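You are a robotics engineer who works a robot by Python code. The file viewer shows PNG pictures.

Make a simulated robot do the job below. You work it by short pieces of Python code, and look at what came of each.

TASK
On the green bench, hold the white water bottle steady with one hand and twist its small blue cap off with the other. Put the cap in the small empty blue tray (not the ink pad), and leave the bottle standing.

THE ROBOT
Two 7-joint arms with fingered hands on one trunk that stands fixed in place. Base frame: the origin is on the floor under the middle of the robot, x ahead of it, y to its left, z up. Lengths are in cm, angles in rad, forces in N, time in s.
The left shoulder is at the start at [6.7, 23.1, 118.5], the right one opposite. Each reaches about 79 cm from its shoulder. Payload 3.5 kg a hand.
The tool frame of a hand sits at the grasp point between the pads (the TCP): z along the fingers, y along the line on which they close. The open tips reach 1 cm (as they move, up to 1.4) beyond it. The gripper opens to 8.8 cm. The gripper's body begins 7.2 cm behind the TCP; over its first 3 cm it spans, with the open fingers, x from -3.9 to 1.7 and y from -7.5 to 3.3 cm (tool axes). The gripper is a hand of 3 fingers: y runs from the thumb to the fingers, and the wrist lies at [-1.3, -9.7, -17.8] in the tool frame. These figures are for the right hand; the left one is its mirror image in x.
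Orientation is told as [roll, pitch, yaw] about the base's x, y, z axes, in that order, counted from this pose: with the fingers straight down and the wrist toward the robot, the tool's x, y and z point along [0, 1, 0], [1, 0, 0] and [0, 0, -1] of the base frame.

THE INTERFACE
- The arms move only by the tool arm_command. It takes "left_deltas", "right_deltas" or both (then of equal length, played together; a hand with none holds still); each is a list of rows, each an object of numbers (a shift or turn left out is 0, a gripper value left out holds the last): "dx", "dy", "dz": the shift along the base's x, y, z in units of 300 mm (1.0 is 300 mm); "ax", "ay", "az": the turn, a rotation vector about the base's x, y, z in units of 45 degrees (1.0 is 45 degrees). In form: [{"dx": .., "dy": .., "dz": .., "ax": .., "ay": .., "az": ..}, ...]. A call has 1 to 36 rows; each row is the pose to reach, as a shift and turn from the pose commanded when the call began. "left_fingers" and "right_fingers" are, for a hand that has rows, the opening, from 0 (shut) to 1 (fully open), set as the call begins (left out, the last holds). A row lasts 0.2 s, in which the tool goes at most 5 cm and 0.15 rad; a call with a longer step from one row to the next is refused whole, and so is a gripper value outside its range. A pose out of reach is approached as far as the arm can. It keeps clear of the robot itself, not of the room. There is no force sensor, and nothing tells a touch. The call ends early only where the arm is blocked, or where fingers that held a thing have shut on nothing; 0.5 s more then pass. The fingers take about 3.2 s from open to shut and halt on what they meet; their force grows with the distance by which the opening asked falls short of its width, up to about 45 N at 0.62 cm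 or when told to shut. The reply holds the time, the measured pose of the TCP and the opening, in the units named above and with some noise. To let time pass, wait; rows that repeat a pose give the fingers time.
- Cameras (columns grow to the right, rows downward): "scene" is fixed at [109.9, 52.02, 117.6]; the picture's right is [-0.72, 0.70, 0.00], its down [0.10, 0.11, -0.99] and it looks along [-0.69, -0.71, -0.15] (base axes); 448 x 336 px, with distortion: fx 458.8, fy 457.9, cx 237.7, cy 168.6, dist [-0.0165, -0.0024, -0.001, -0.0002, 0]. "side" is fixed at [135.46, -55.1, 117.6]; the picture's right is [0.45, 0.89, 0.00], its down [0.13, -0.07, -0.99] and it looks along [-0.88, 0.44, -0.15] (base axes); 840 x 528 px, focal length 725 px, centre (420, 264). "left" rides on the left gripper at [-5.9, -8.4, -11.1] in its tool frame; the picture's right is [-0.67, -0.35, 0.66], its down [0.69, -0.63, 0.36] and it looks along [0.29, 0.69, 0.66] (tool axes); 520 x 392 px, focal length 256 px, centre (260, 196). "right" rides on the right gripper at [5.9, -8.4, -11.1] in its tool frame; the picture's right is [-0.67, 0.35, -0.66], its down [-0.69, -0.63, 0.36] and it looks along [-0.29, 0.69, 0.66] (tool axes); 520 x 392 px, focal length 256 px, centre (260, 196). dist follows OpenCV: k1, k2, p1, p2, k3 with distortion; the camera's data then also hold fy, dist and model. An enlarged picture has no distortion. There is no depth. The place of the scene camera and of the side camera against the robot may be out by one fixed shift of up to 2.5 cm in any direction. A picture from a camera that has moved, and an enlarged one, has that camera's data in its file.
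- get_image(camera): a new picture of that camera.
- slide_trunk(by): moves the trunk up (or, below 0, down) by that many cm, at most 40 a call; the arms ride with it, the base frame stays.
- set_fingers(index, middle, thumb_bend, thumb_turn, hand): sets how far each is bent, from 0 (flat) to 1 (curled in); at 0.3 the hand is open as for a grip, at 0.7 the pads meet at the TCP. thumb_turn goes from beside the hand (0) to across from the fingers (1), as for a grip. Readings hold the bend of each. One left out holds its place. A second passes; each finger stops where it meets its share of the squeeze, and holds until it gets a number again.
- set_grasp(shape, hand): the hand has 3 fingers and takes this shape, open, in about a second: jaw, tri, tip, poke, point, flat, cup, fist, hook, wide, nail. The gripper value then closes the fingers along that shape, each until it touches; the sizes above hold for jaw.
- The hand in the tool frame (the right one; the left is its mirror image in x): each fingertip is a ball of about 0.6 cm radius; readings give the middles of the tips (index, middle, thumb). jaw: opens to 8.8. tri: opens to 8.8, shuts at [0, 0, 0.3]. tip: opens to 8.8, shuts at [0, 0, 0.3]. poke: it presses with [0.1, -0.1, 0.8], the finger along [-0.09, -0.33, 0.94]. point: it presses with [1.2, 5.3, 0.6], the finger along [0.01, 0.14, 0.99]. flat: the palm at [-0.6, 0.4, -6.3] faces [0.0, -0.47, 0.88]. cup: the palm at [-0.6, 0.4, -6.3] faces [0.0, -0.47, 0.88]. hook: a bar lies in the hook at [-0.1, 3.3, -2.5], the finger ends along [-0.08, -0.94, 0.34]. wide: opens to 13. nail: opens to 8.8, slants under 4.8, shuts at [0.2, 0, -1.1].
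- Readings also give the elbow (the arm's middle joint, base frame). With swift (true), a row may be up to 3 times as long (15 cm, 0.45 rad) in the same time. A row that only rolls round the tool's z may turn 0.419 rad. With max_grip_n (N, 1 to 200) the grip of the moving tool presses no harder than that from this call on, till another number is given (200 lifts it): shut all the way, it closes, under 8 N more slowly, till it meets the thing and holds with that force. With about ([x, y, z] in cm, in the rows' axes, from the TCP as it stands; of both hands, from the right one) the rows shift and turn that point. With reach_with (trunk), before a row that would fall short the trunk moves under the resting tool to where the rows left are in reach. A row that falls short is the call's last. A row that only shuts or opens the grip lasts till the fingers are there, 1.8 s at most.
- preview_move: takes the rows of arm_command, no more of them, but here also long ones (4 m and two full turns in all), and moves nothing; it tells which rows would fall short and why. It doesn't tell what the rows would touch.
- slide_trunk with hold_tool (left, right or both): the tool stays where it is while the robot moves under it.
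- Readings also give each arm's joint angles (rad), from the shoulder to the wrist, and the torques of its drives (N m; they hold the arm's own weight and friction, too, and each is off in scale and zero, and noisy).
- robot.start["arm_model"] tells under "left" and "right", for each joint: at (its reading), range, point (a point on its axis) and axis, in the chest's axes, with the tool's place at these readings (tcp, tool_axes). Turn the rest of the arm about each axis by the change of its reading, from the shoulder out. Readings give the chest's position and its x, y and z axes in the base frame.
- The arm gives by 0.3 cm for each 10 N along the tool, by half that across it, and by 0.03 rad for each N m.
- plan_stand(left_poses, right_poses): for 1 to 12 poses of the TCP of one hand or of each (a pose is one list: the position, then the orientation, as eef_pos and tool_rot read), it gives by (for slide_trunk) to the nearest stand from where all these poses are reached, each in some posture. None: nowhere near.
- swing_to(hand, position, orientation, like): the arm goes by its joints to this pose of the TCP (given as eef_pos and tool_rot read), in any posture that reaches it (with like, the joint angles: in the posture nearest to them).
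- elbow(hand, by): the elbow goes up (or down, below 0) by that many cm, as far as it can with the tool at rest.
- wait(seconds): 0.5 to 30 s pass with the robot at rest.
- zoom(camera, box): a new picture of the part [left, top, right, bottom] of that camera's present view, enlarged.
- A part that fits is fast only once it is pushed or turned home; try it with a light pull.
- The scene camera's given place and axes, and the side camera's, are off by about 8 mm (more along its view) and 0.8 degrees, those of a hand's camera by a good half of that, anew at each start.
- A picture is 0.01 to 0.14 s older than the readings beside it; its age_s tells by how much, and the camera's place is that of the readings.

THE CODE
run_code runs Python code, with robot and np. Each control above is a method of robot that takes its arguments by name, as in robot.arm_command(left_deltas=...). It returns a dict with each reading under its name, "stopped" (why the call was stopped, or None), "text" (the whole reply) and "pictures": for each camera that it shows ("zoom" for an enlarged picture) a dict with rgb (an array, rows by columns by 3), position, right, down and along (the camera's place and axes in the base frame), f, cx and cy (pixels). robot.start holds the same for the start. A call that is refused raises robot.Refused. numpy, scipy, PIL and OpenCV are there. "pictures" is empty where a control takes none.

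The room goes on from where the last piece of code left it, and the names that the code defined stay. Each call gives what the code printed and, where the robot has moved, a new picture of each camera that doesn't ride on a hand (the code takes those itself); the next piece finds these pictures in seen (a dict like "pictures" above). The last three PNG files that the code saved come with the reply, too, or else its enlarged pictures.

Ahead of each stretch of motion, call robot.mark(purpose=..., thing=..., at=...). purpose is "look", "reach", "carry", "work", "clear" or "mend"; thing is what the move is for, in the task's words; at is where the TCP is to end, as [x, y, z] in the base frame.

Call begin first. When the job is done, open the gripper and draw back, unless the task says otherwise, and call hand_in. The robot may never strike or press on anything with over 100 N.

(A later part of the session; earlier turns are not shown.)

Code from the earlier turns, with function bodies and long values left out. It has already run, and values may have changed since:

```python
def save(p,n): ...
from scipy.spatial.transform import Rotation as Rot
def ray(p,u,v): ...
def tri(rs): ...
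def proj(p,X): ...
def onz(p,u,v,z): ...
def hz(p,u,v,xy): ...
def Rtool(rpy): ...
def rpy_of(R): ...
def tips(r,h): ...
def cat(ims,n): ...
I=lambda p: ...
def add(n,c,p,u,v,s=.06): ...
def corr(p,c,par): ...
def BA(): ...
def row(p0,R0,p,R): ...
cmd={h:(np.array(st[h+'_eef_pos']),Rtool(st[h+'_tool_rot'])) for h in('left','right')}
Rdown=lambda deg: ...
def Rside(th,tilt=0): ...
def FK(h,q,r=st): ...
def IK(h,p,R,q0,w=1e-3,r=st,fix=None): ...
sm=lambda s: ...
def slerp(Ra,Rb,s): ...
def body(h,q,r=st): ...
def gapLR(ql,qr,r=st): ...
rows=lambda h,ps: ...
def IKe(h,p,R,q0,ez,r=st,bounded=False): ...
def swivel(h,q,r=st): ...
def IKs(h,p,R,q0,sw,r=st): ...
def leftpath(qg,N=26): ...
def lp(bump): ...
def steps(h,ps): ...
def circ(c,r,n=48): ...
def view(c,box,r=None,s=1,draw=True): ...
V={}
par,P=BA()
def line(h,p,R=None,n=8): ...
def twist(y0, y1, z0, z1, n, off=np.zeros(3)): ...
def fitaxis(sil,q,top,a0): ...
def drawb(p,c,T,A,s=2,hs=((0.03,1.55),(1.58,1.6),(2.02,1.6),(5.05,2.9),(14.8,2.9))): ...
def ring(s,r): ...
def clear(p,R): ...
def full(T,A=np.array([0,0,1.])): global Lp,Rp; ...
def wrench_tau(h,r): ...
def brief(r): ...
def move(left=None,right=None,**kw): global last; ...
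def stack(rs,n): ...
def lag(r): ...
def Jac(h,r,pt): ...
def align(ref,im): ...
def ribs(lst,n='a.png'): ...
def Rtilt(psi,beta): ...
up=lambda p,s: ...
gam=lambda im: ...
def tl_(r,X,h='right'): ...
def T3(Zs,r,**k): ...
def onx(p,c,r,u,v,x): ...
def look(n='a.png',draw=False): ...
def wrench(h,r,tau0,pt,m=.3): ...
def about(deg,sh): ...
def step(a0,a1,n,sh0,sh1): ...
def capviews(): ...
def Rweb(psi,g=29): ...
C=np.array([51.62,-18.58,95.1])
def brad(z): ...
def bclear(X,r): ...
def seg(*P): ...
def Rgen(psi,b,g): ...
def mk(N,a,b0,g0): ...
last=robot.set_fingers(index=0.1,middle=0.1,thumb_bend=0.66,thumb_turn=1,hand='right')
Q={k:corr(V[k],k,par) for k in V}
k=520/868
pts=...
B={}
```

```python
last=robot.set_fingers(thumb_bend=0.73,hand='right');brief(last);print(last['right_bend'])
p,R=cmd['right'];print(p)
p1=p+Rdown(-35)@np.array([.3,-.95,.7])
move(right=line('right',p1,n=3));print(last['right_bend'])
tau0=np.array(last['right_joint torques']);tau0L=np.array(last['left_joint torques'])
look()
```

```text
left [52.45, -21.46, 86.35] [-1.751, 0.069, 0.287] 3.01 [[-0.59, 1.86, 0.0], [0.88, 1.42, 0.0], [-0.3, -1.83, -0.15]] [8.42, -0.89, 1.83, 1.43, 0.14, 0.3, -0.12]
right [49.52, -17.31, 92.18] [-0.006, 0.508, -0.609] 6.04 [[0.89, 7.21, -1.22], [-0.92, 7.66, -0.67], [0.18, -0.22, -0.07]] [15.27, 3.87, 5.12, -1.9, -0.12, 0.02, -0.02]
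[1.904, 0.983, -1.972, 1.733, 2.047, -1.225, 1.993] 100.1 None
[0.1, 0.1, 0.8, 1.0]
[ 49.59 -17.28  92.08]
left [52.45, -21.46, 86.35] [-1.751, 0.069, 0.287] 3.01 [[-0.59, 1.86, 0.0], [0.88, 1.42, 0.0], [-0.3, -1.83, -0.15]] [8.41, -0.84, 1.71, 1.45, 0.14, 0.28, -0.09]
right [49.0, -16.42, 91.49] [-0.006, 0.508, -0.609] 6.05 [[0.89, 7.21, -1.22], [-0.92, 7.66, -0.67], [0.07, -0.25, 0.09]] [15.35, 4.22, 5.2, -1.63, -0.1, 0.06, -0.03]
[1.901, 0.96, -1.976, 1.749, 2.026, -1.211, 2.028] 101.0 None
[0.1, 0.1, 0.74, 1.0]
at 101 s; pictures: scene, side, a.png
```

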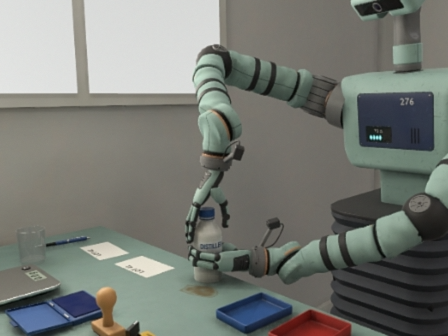

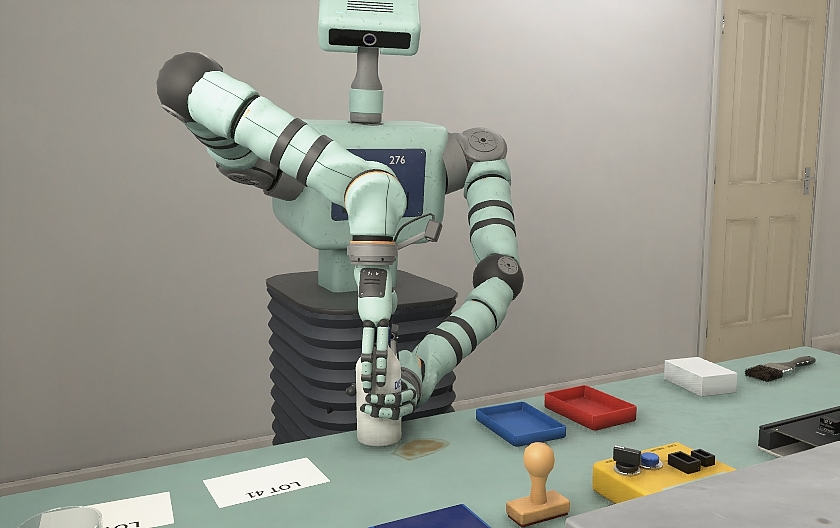

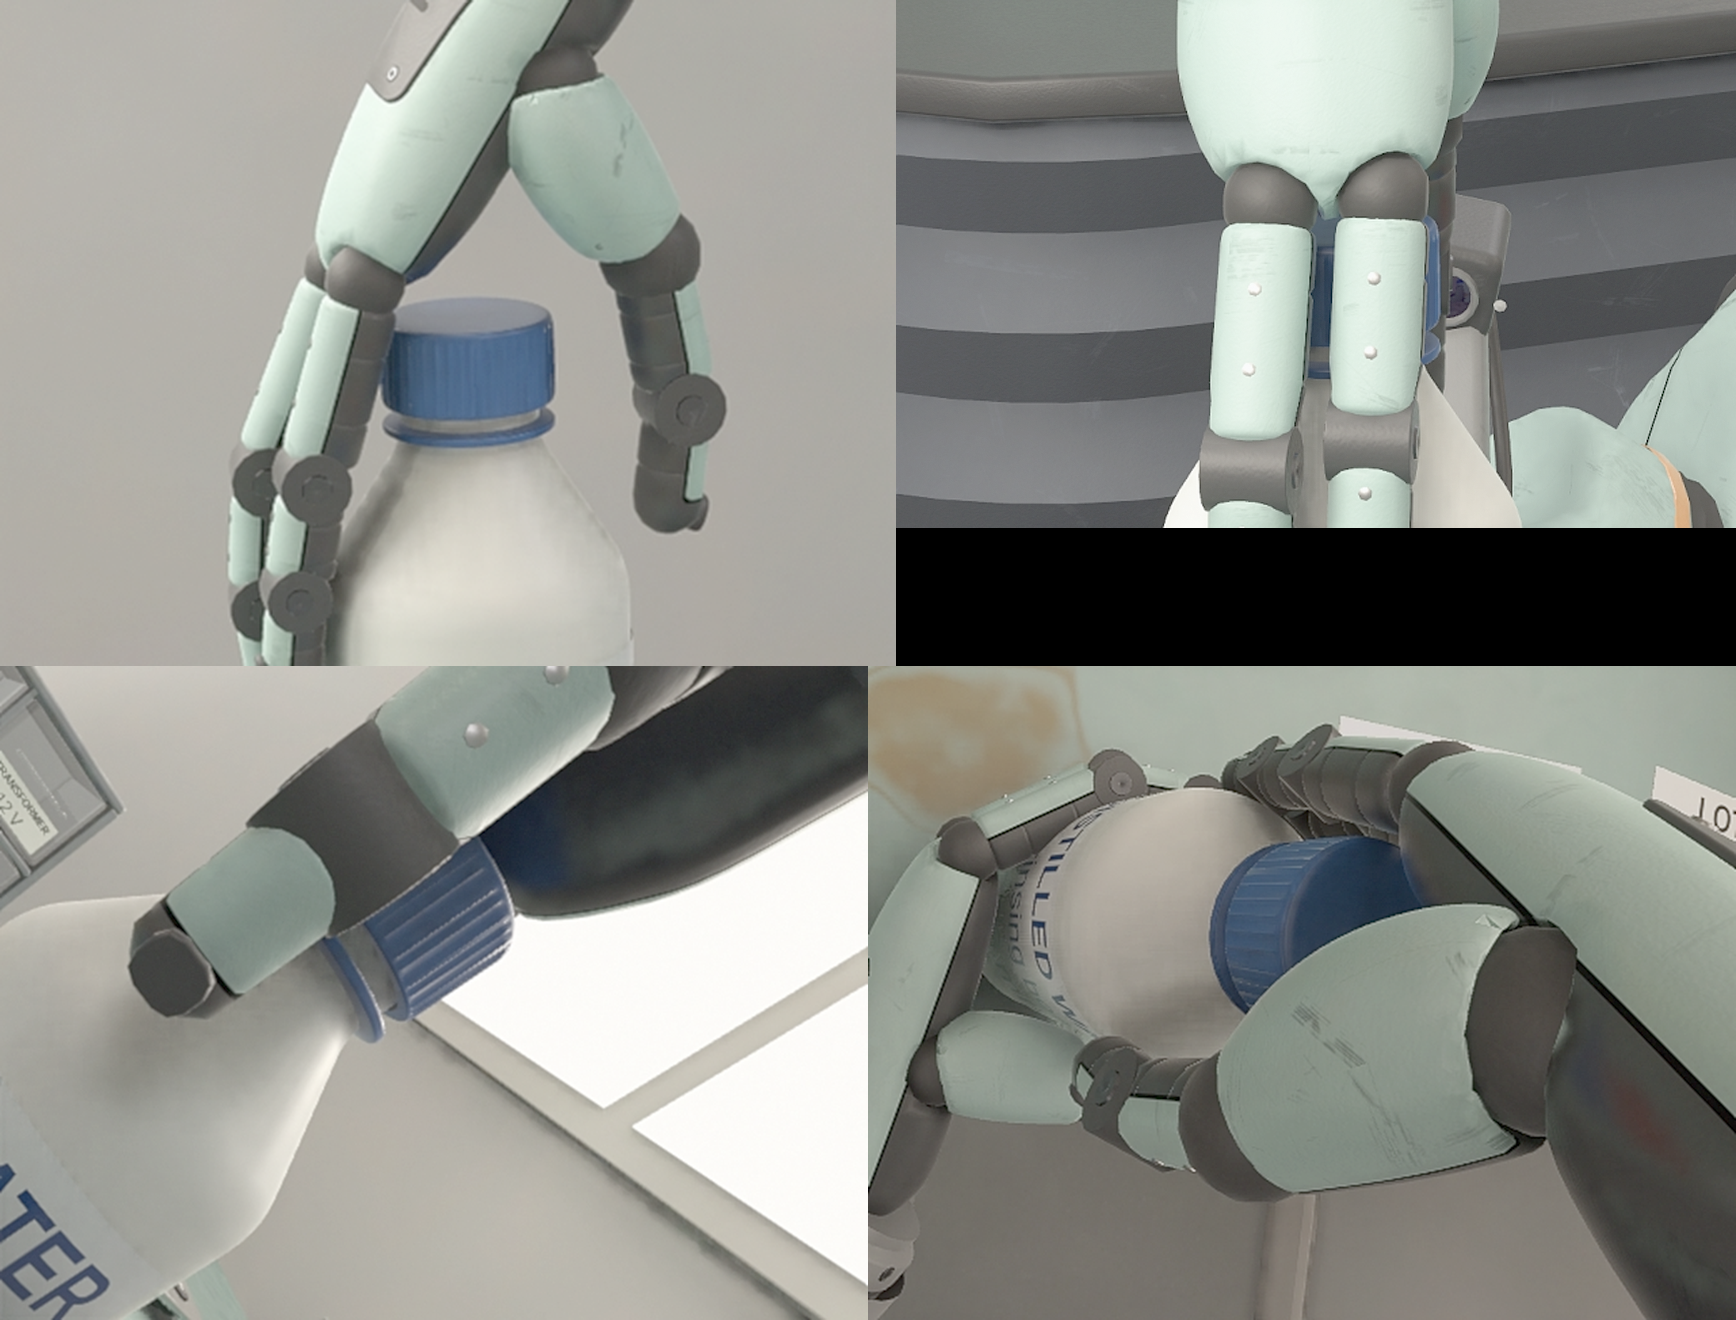

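```python
Q={k:corr(V[k],k,par) for k in V};k=520/868
X,e=tri([ray(Q['scene'],650/2,256/2),ray(Q['right'],(1262-868)*k,(1118-666)*k)]);print(tl_(last,X).round(2),e)
locS=tl_(last,C+Rdown(-35)@np.array([0,-1.12,-1.1]));print(locS,tl_(last,C))
locS[0]=-.3
def seat(psi,dz=0,g=40,off=(0,0)):
    R=Rweb(psi,g);return (np.array(C)+[off[0],off[1],dz]-R@locS,R)
ps=[seat(-35,.5)]+[seat(a,-2) for a in range(-35,70,15)]
print(robot.preview_move(right_deltas=rows('right',ps))['text'])
print(cmd['right'][0],last['right_eef_pos'],rpy_of(cmd['right'][1]),ps[0][0])
```

```text
[-0.06 -2.15 -4.15] [array([ 0.11, -0.11,  0.05]), array([-0.11,  0.11, -0.05])]
[-0.3  -0.31 -5.22] [-0.3  1.2 -4.8]
every row is in reach
right fingertips at the last pose, as now bent (base frame): [[52.5, -15.3, 85.3], [53.9, -16.2, 84.6], [49.3, -21.0, 89.1]]
[ 48.98 -16.49  91.38] [49.0, -16.42, 91.49] [-0.    0.51 -0.61] [ 49.24 -16.55  91.4 ]
at 101 s; pictures: scene, side
```

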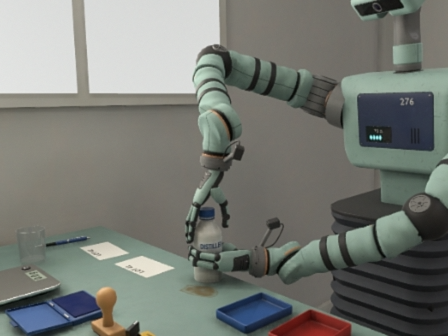

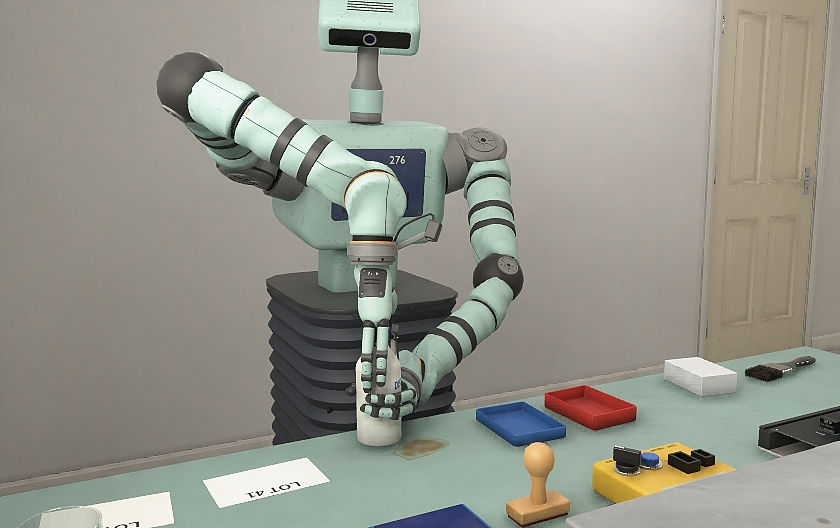

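```python
locS[0]=-.1
last=robot.set_fingers(index=0,middle=0,hand='right');brief(last);print(last['right_bend'])
move(right=line('right',*seat(-35,.1),n=4));print(last['right_bend'],tips(last,'right'),tips(last,'left'))
look()
```

```text
left [52.45, -21.46, 86.35] [-1.751, 0.069, 0.287] 3.01 [[-0.59, 1.86, 0.0], [0.88, 1.42, 0.0], [-0.3, -1.83, -0.15]] [8.53, -0.72, 1.83, 1.45, 0.16, 0.29, -0.12]
right [49.02, -16.45, 91.45] [-0.006, 0.508, -0.609] 7.11 [[1.1, 8.04, -2.03], [-0.82, 8.92, -1.63], [0.07, -0.25, 0.09]] [15.53, 3.98, 5.23, -1.69, -0.11, 0.03, 0.0]
[1.899, 0.96, -1.976, 1.747, 2.026, -1.21, 2.028] 102.3 None
[0.0, 0.0, 0.82, 0.86]
left [52.45, -21.46, 86.35] [-1.751, 0.069, 0.287] 3.01 [[-0.59, 1.86, 0.0], [0.88, 1.42, 0.0], [-0.3, -1.83, -0.15]] [8.95, -1.17, 1.59, 0.98, 0.17, 0.32, -0.1]
right [49.11, -16.65, 91.12] [0.002, 0.696, -0.605] 7.09 [[1.1, 8.04, -2.03], [-0.82, 8.92, -1.63], [0.07, -0.25, 0.09]] [15.52, 5.21, 5.36, -1.96, 0.0, 0.06, -0.04]
[1.81, 0.967, -1.904, 1.606, 2.257, -1.265, 1.806] 103.3 None
[0.0, 0.0, 0.82, 0.86] [[ 55.88 -20.    87.52]
 [ 55.13 -21.81  86.65]
 [ 48.94 -16.45  91.21]] [[ 54.24 -20.82  86.8 ]
 [ 53.8  -21.23  85.39]
 [ 50.66 -21.78  86.74]]
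at 103 s; pictures: scene, side, a.png
```

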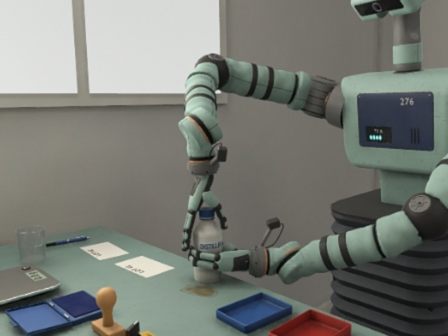

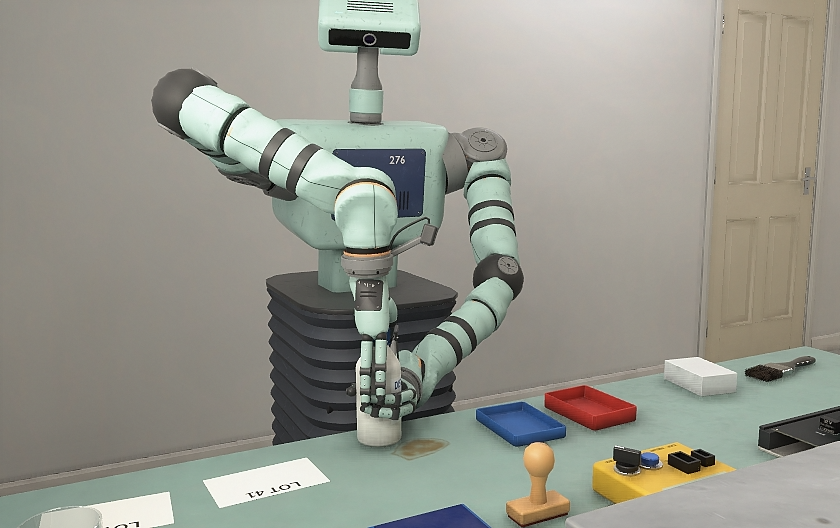

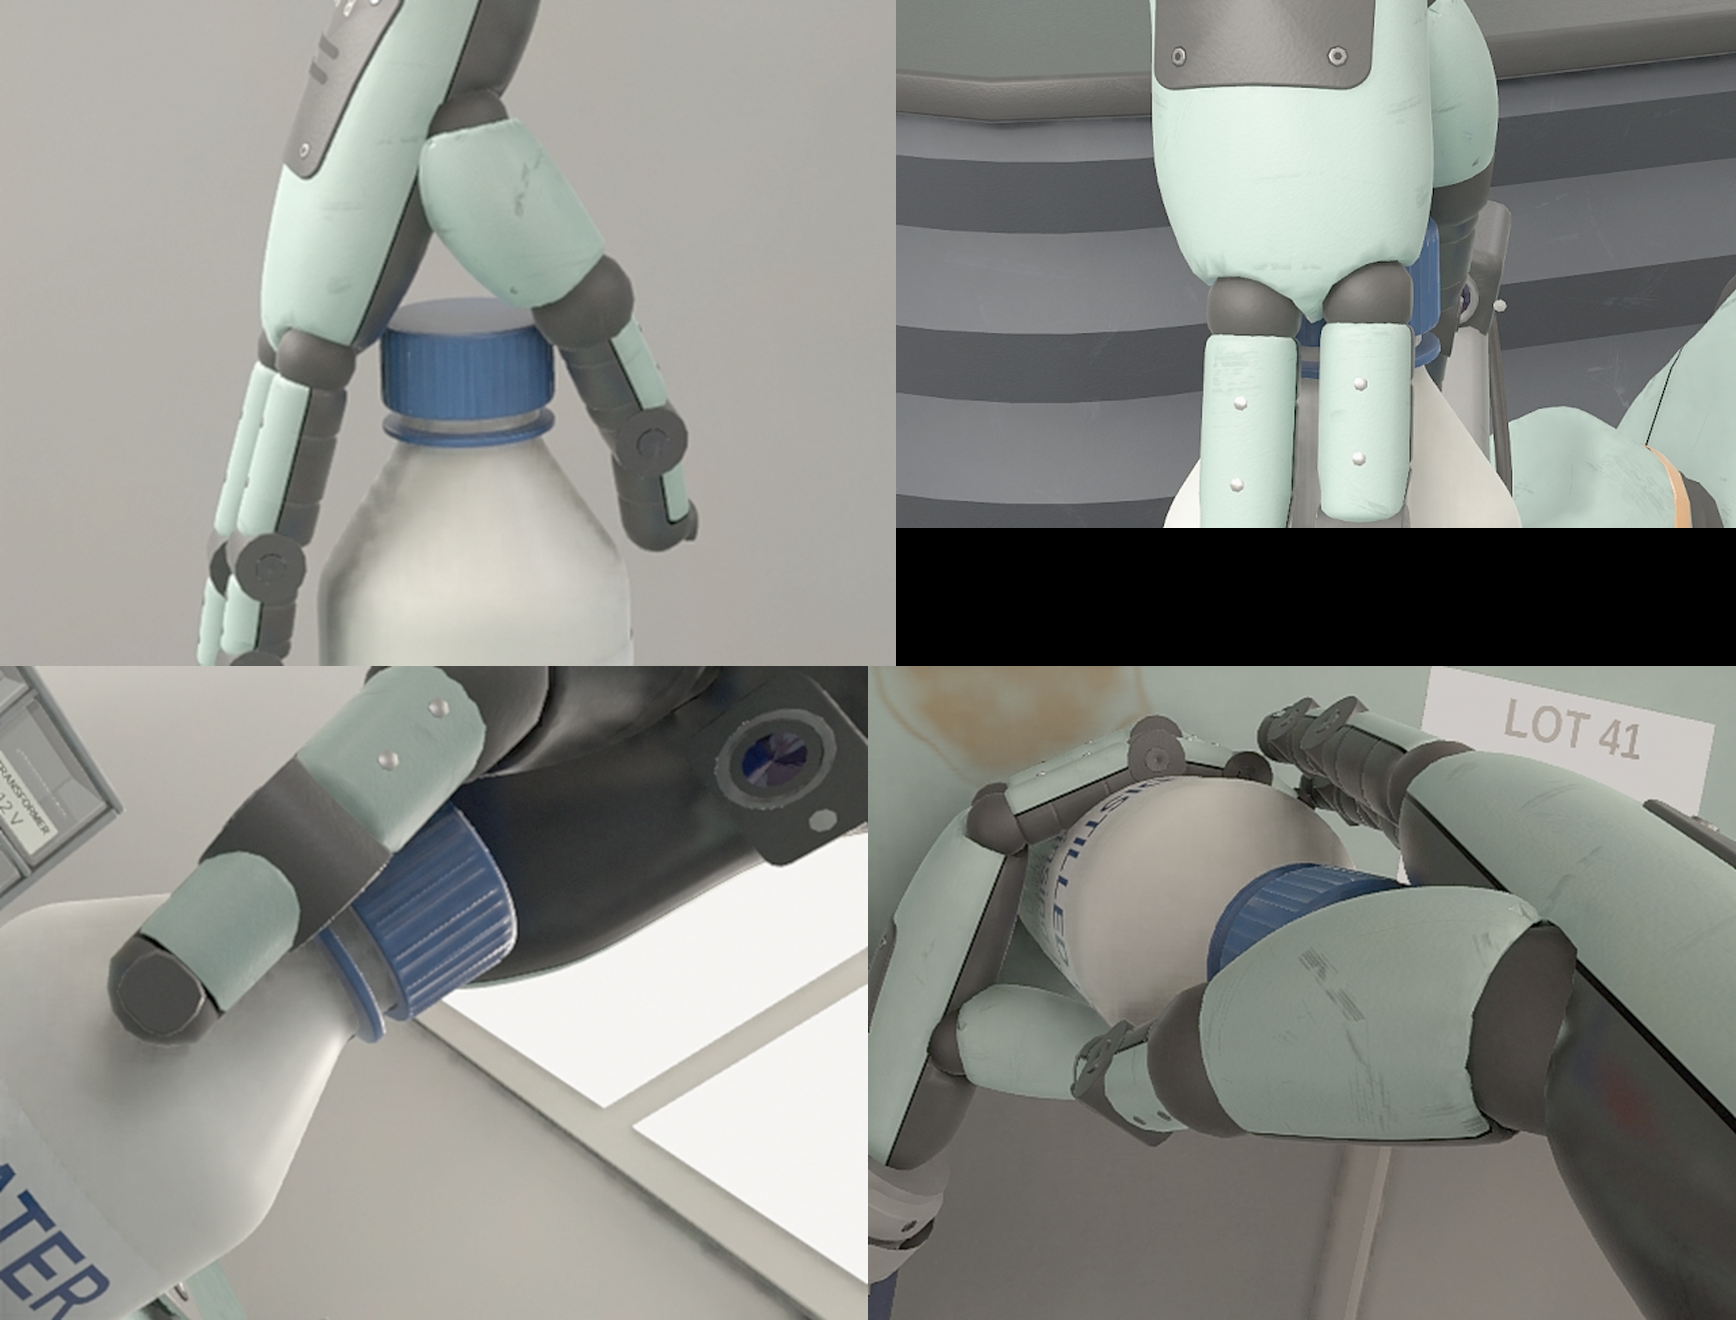

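```python
Q={k:corr(V[k],k,par) for k in V};k=520/868
X,e=tri([ray(Q['scene'],584/2,300/2),ray(Q['side'],1434-896,175)]);print(tl_(last,X).round(2),e)
X,e=tri([ray(Q['scene'],647/2,436/2),ray(Q['left'],298*k,(852-666)*k)]);print('IP',tl_(last,X).round(2),e)
print(tl_(last,C))
a=view('side',[345,365,425,425],draw=False)[1];b=view('scene',[178,232,226,268],s=2,draw=False)[1]
c=view('side',[350,305,420,355],draw=False)[1];d=view('left',[300,30,480,165],s=2,draw=False)[1]
stack([[gam(a),gam(b)],[gam(c),gam(d)]],'a.png')
for a in(-45,-55,-65):print(a,robot.preview_move(right_deltas=rows('right',[seat(a,0,g=37),seat(a,-2,g=37)]))['text'])
```

```text
[ 1.08 -1.95 -4.08] [array([ 0.01,  0.  , -0.05]), array([-0.01, -0.  ,  0.05])]
IP [ 0.71 -1.16 -1.31] [array([-0.01, -0.  ,  0.02]), array([ 0.01,  0.  , -0.02])]
[-0.15 -0.13 -5.08]
-45 every row is in reach
right fingertips at the last pose, as now bent (base frame): [[55.7, -21.1, 85.7], [54.6, -22.7, 84.8], [49.5, -16.1, 88.9]]
-55 every row is in reach
right fingertips at the last pose, as now bent (base frame): [[55.2, -21.8, 85.7], [53.9, -23.2, 84.8], [49.9, -15.8, 88.9]]
-65 every row is in reach
right fingertips at the last pose, as now bent (base frame): [[54.6, -22.4, 85.7], [53.0, -23.5, 84.8], [50.4, -15.6, 88.9]]
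at 103 s; pictures: scene, side, a.png
```

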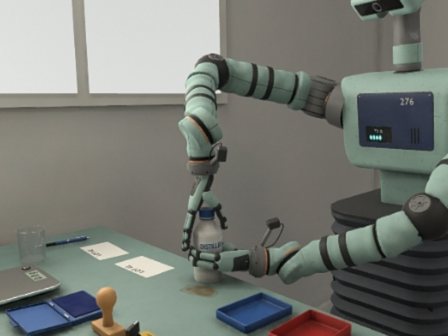

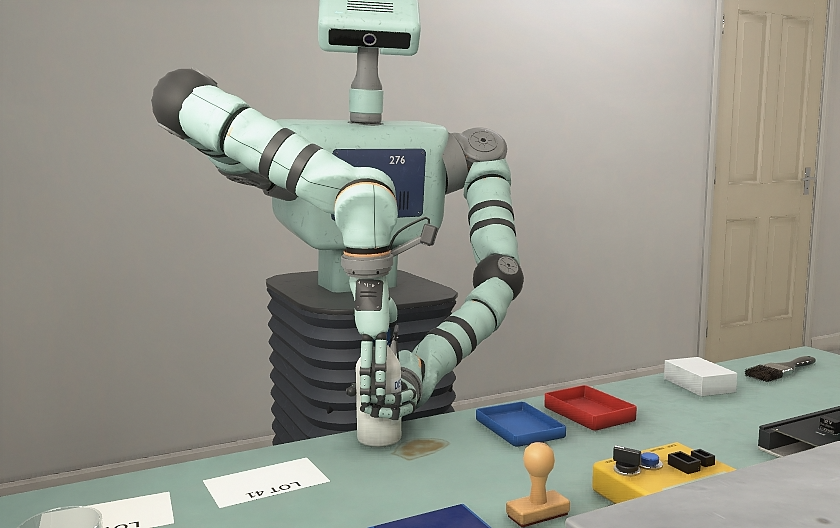

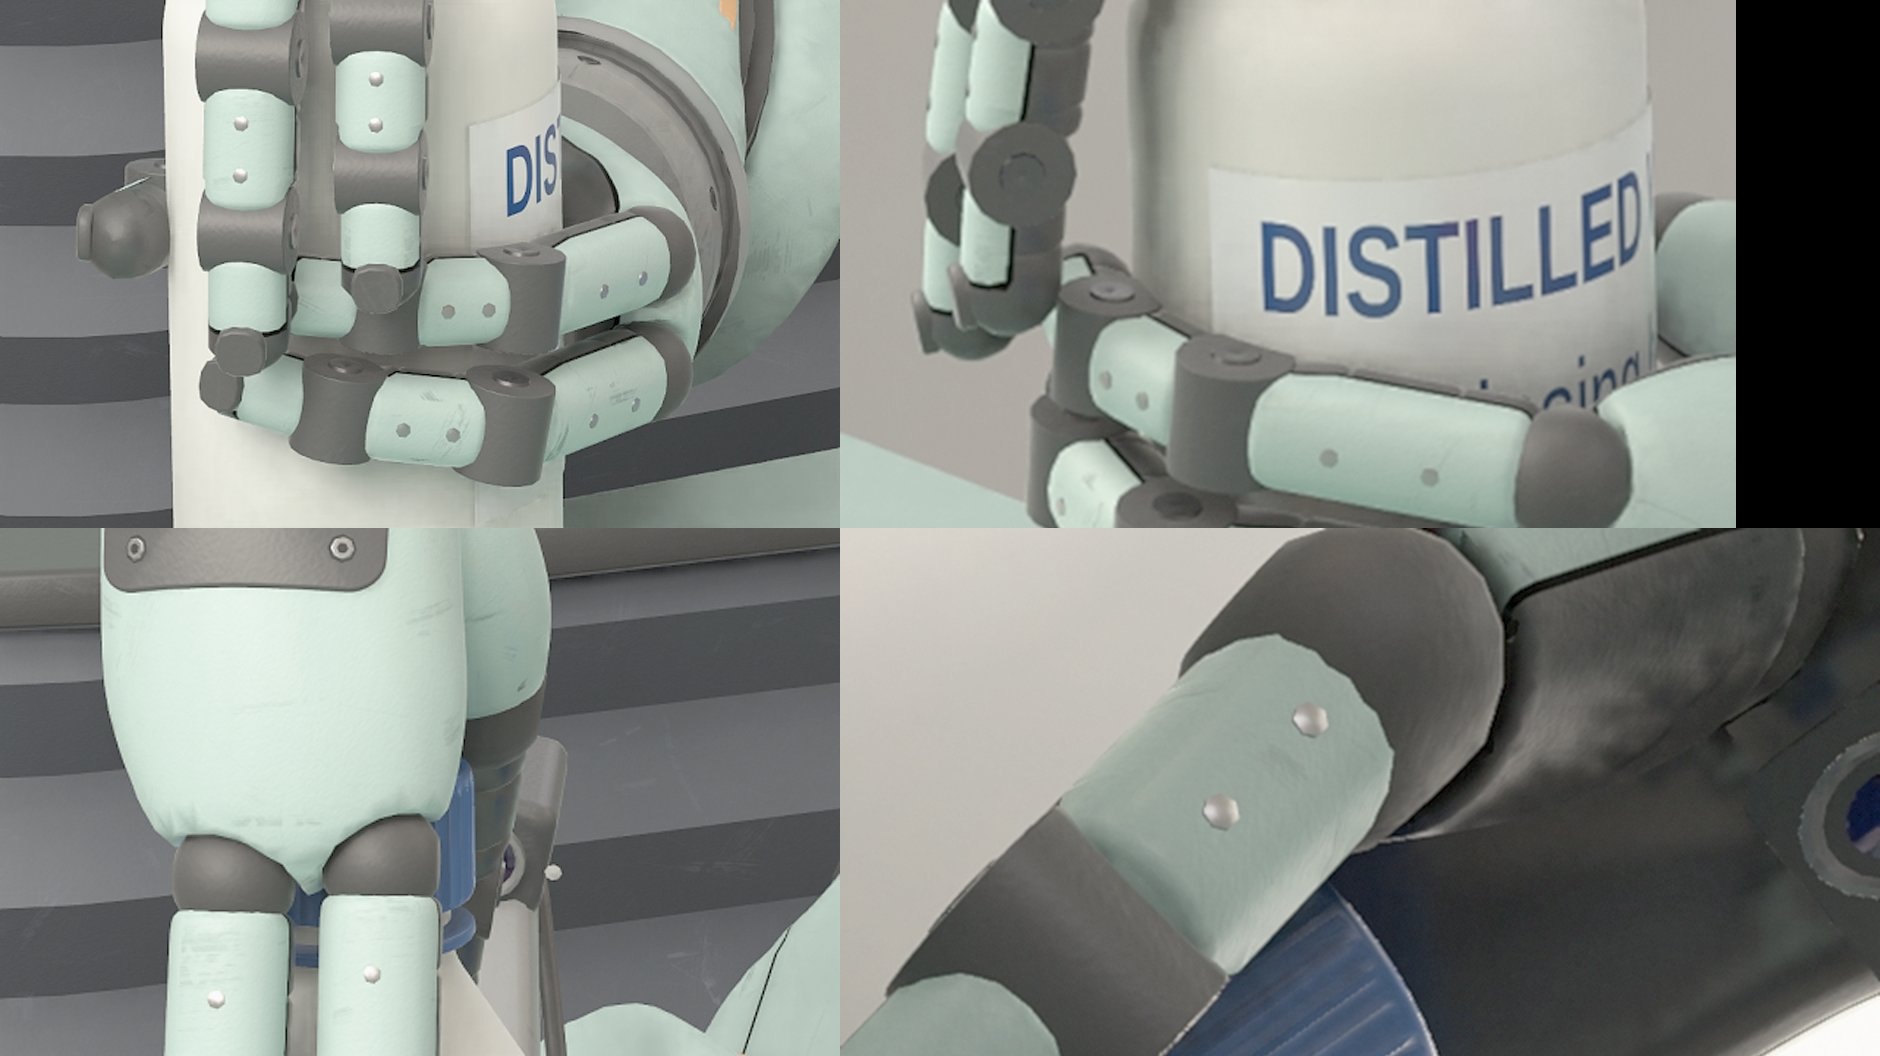

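```python
locS=np.array([.8,.19,-4.95])
robot.mark(purpose='reach',thing='small blue cap',at=seat(-55,0,38)[0].round(1).tolist())
ps=line('right',*seat(-55,.1,38),n=5);ps=[(p+[0,0,h],R) for (p,R),h in zip(ps,[.25,.3,.25,.1,0])]
print(steps('right',ps))
move(right=ps);print(tl_(last,C))
tau0=np.array(last['right_joint torques']);tau0L=np.array(last['left_joint torques']);r_free=last
ref=[None,view('left',[315,85,425,190],draw=False)[1]]
look()
```

```text
(np.float64(0.29444232490067135), 0.10383359352681151)
left [52.45, -21.46, 86.35] [-1.751, 0.069, 0.287] 3.01 [[-0.59, 1.86, 0.0], [0.88, 1.42, 0.0], [-0.3, -1.83, -0.15]] [8.47, -1.07, 1.8, 1.62, 0.17, 0.29, -0.17]
right [49.0, -16.18, 91.48] [0.0, 0.665, -0.965] 7.08 [[1.1, 8.04, -2.03], [-0.82, 8.92, -1.63], [0.07, -0.25, 0.09]] [15.15, 4.46, 5.21, -2.38, 0.03, -0.02, -0.08]
[1.899, 0.981, -2.009, 1.691, 2.231, -1.176, 2.183] 104.6 None
[ 0.79  0.49 -4.99]
at 105 s; pictures: scene, side, a.png
```

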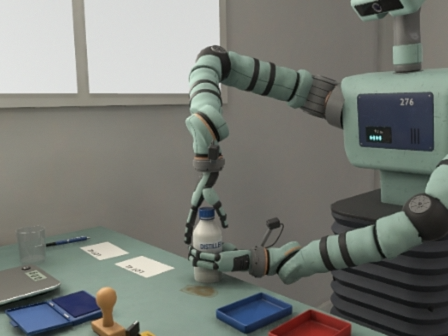

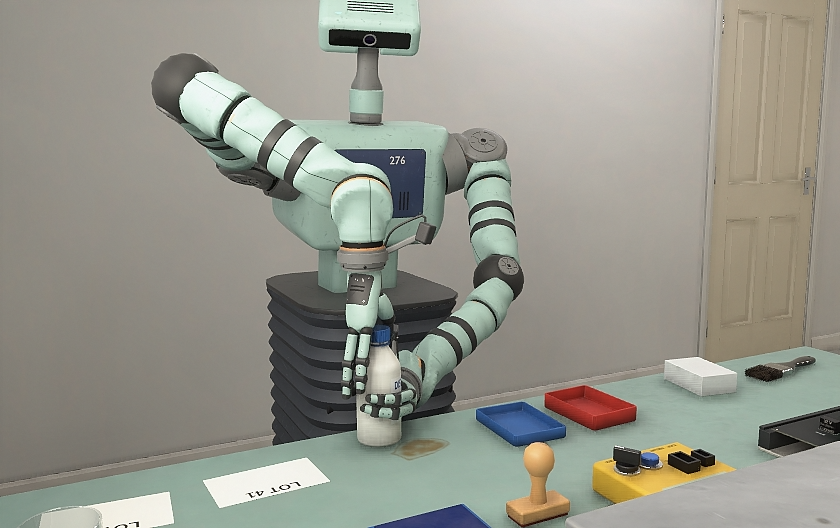

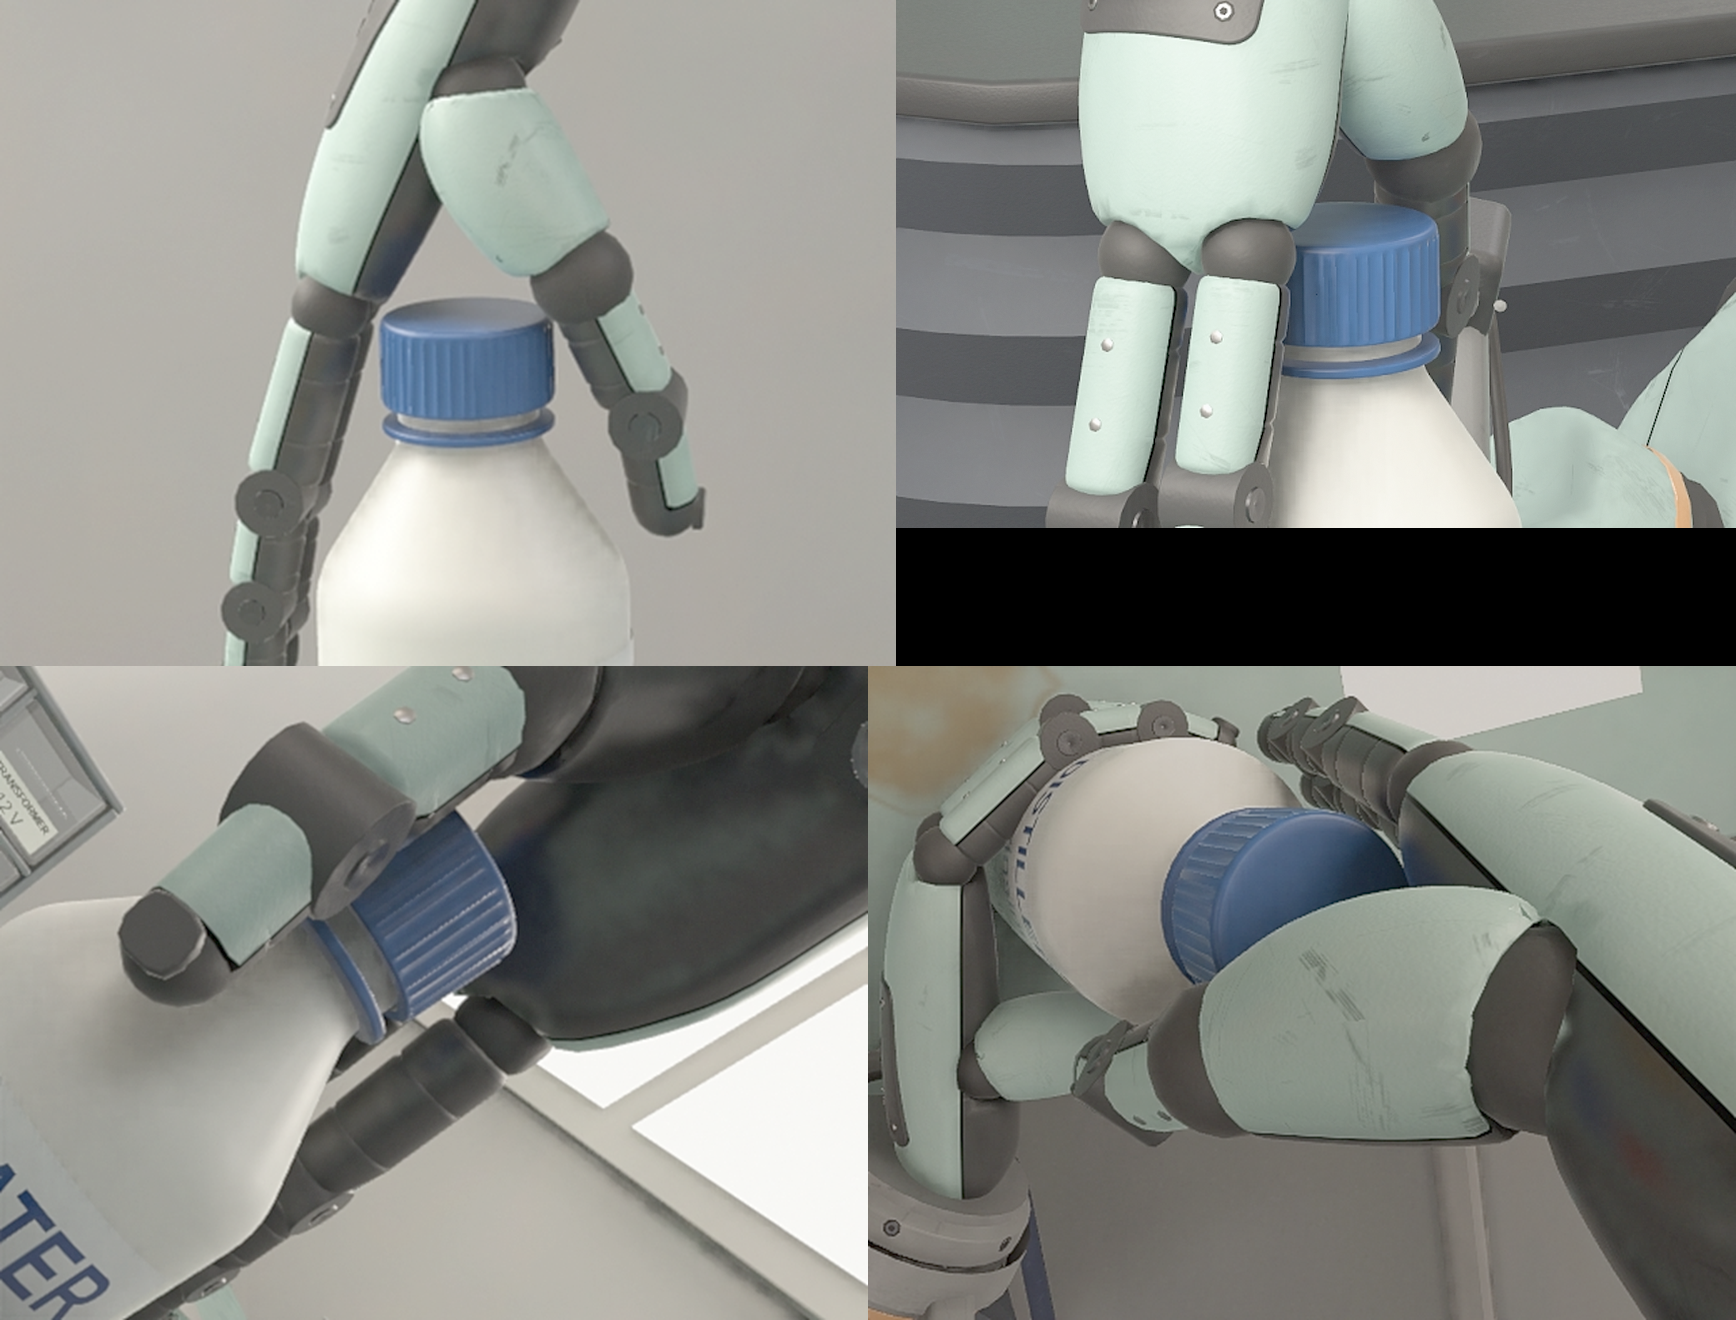

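```python
robot.mark(purpose='work',thing='small blue cap',at=seat(-30,-.3,38)[0].round(1).tolist())
refS=view('side',[360,315,400,345],draw=False)[1];refC=view('scene',[196,203,222,222],s=2,draw=False)[1]
off=(Rdown(-55)@np.array([0,.1,0]))[:2]
move(right=line('right',*seat(-55,-1.4,38,off),n=4))
def rep(r):
    x,sd=wrench('right',r,tau0,np.array(C));print('wrench',x.round(2),sd.round(2),'cap in tool',tl_(r,C).round(2),'defl',(np.array(r['right_eef_pos'])-cmd['right'][0]).round(2),np.degrees(Rot.from_matrix(Rtool(r['right_tool_rot'])@cmd['right'][1].T).as_rotvec()).round(1))
    print('dtau',(np.array(r['right_joint torques'])-tau0).round(2),'L',(np.array(r['left_joint torques'])-tau0L).round(2))
rep(last);look()
```

```text
left [52.39, -21.42, 86.37] [-1.749, 0.067, 0.286] 3.02 [[-0.7, 1.87, -0.02], [0.88, 1.42, 0.0], [-0.3, -1.83, -0.15]] [8.61, -0.93, 1.65, 1.19, 0.15, 0.38, -0.06]
right [49.17, -16.46, 90.11] [-0.001, 0.665, -0.963] 8.72 [[1.1, 8.04, -2.03], [-0.82, 8.92, -1.63], [-0.22, -1.78, 0.18]] [13.92, 3.17, 4.75, -0.02, 0.32, 0.18, -0.13]
[1.868, 0.969, -2.011, 1.679, 2.203, -1.15, 2.176] 105.9 None
wrench [-3.6   2.78 -3.47 -0.02 -0.27 -0.04] [1.79 1.41 1.73 0.21 0.25 0.05] cap in tool [ 0.79 -0.61 -5.86] defl [-0.02  0.04  0.19] [ 0.1  0.1 -0.1]
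dtau [-1.23 -1.29 -0.46  2.36  0.29  0.2  -0.05] L [ 0.14  0.14 -0.15 -0.43 -0.02  0.09  0.11]
at 106 s; pictures: scene, side, a.png
```

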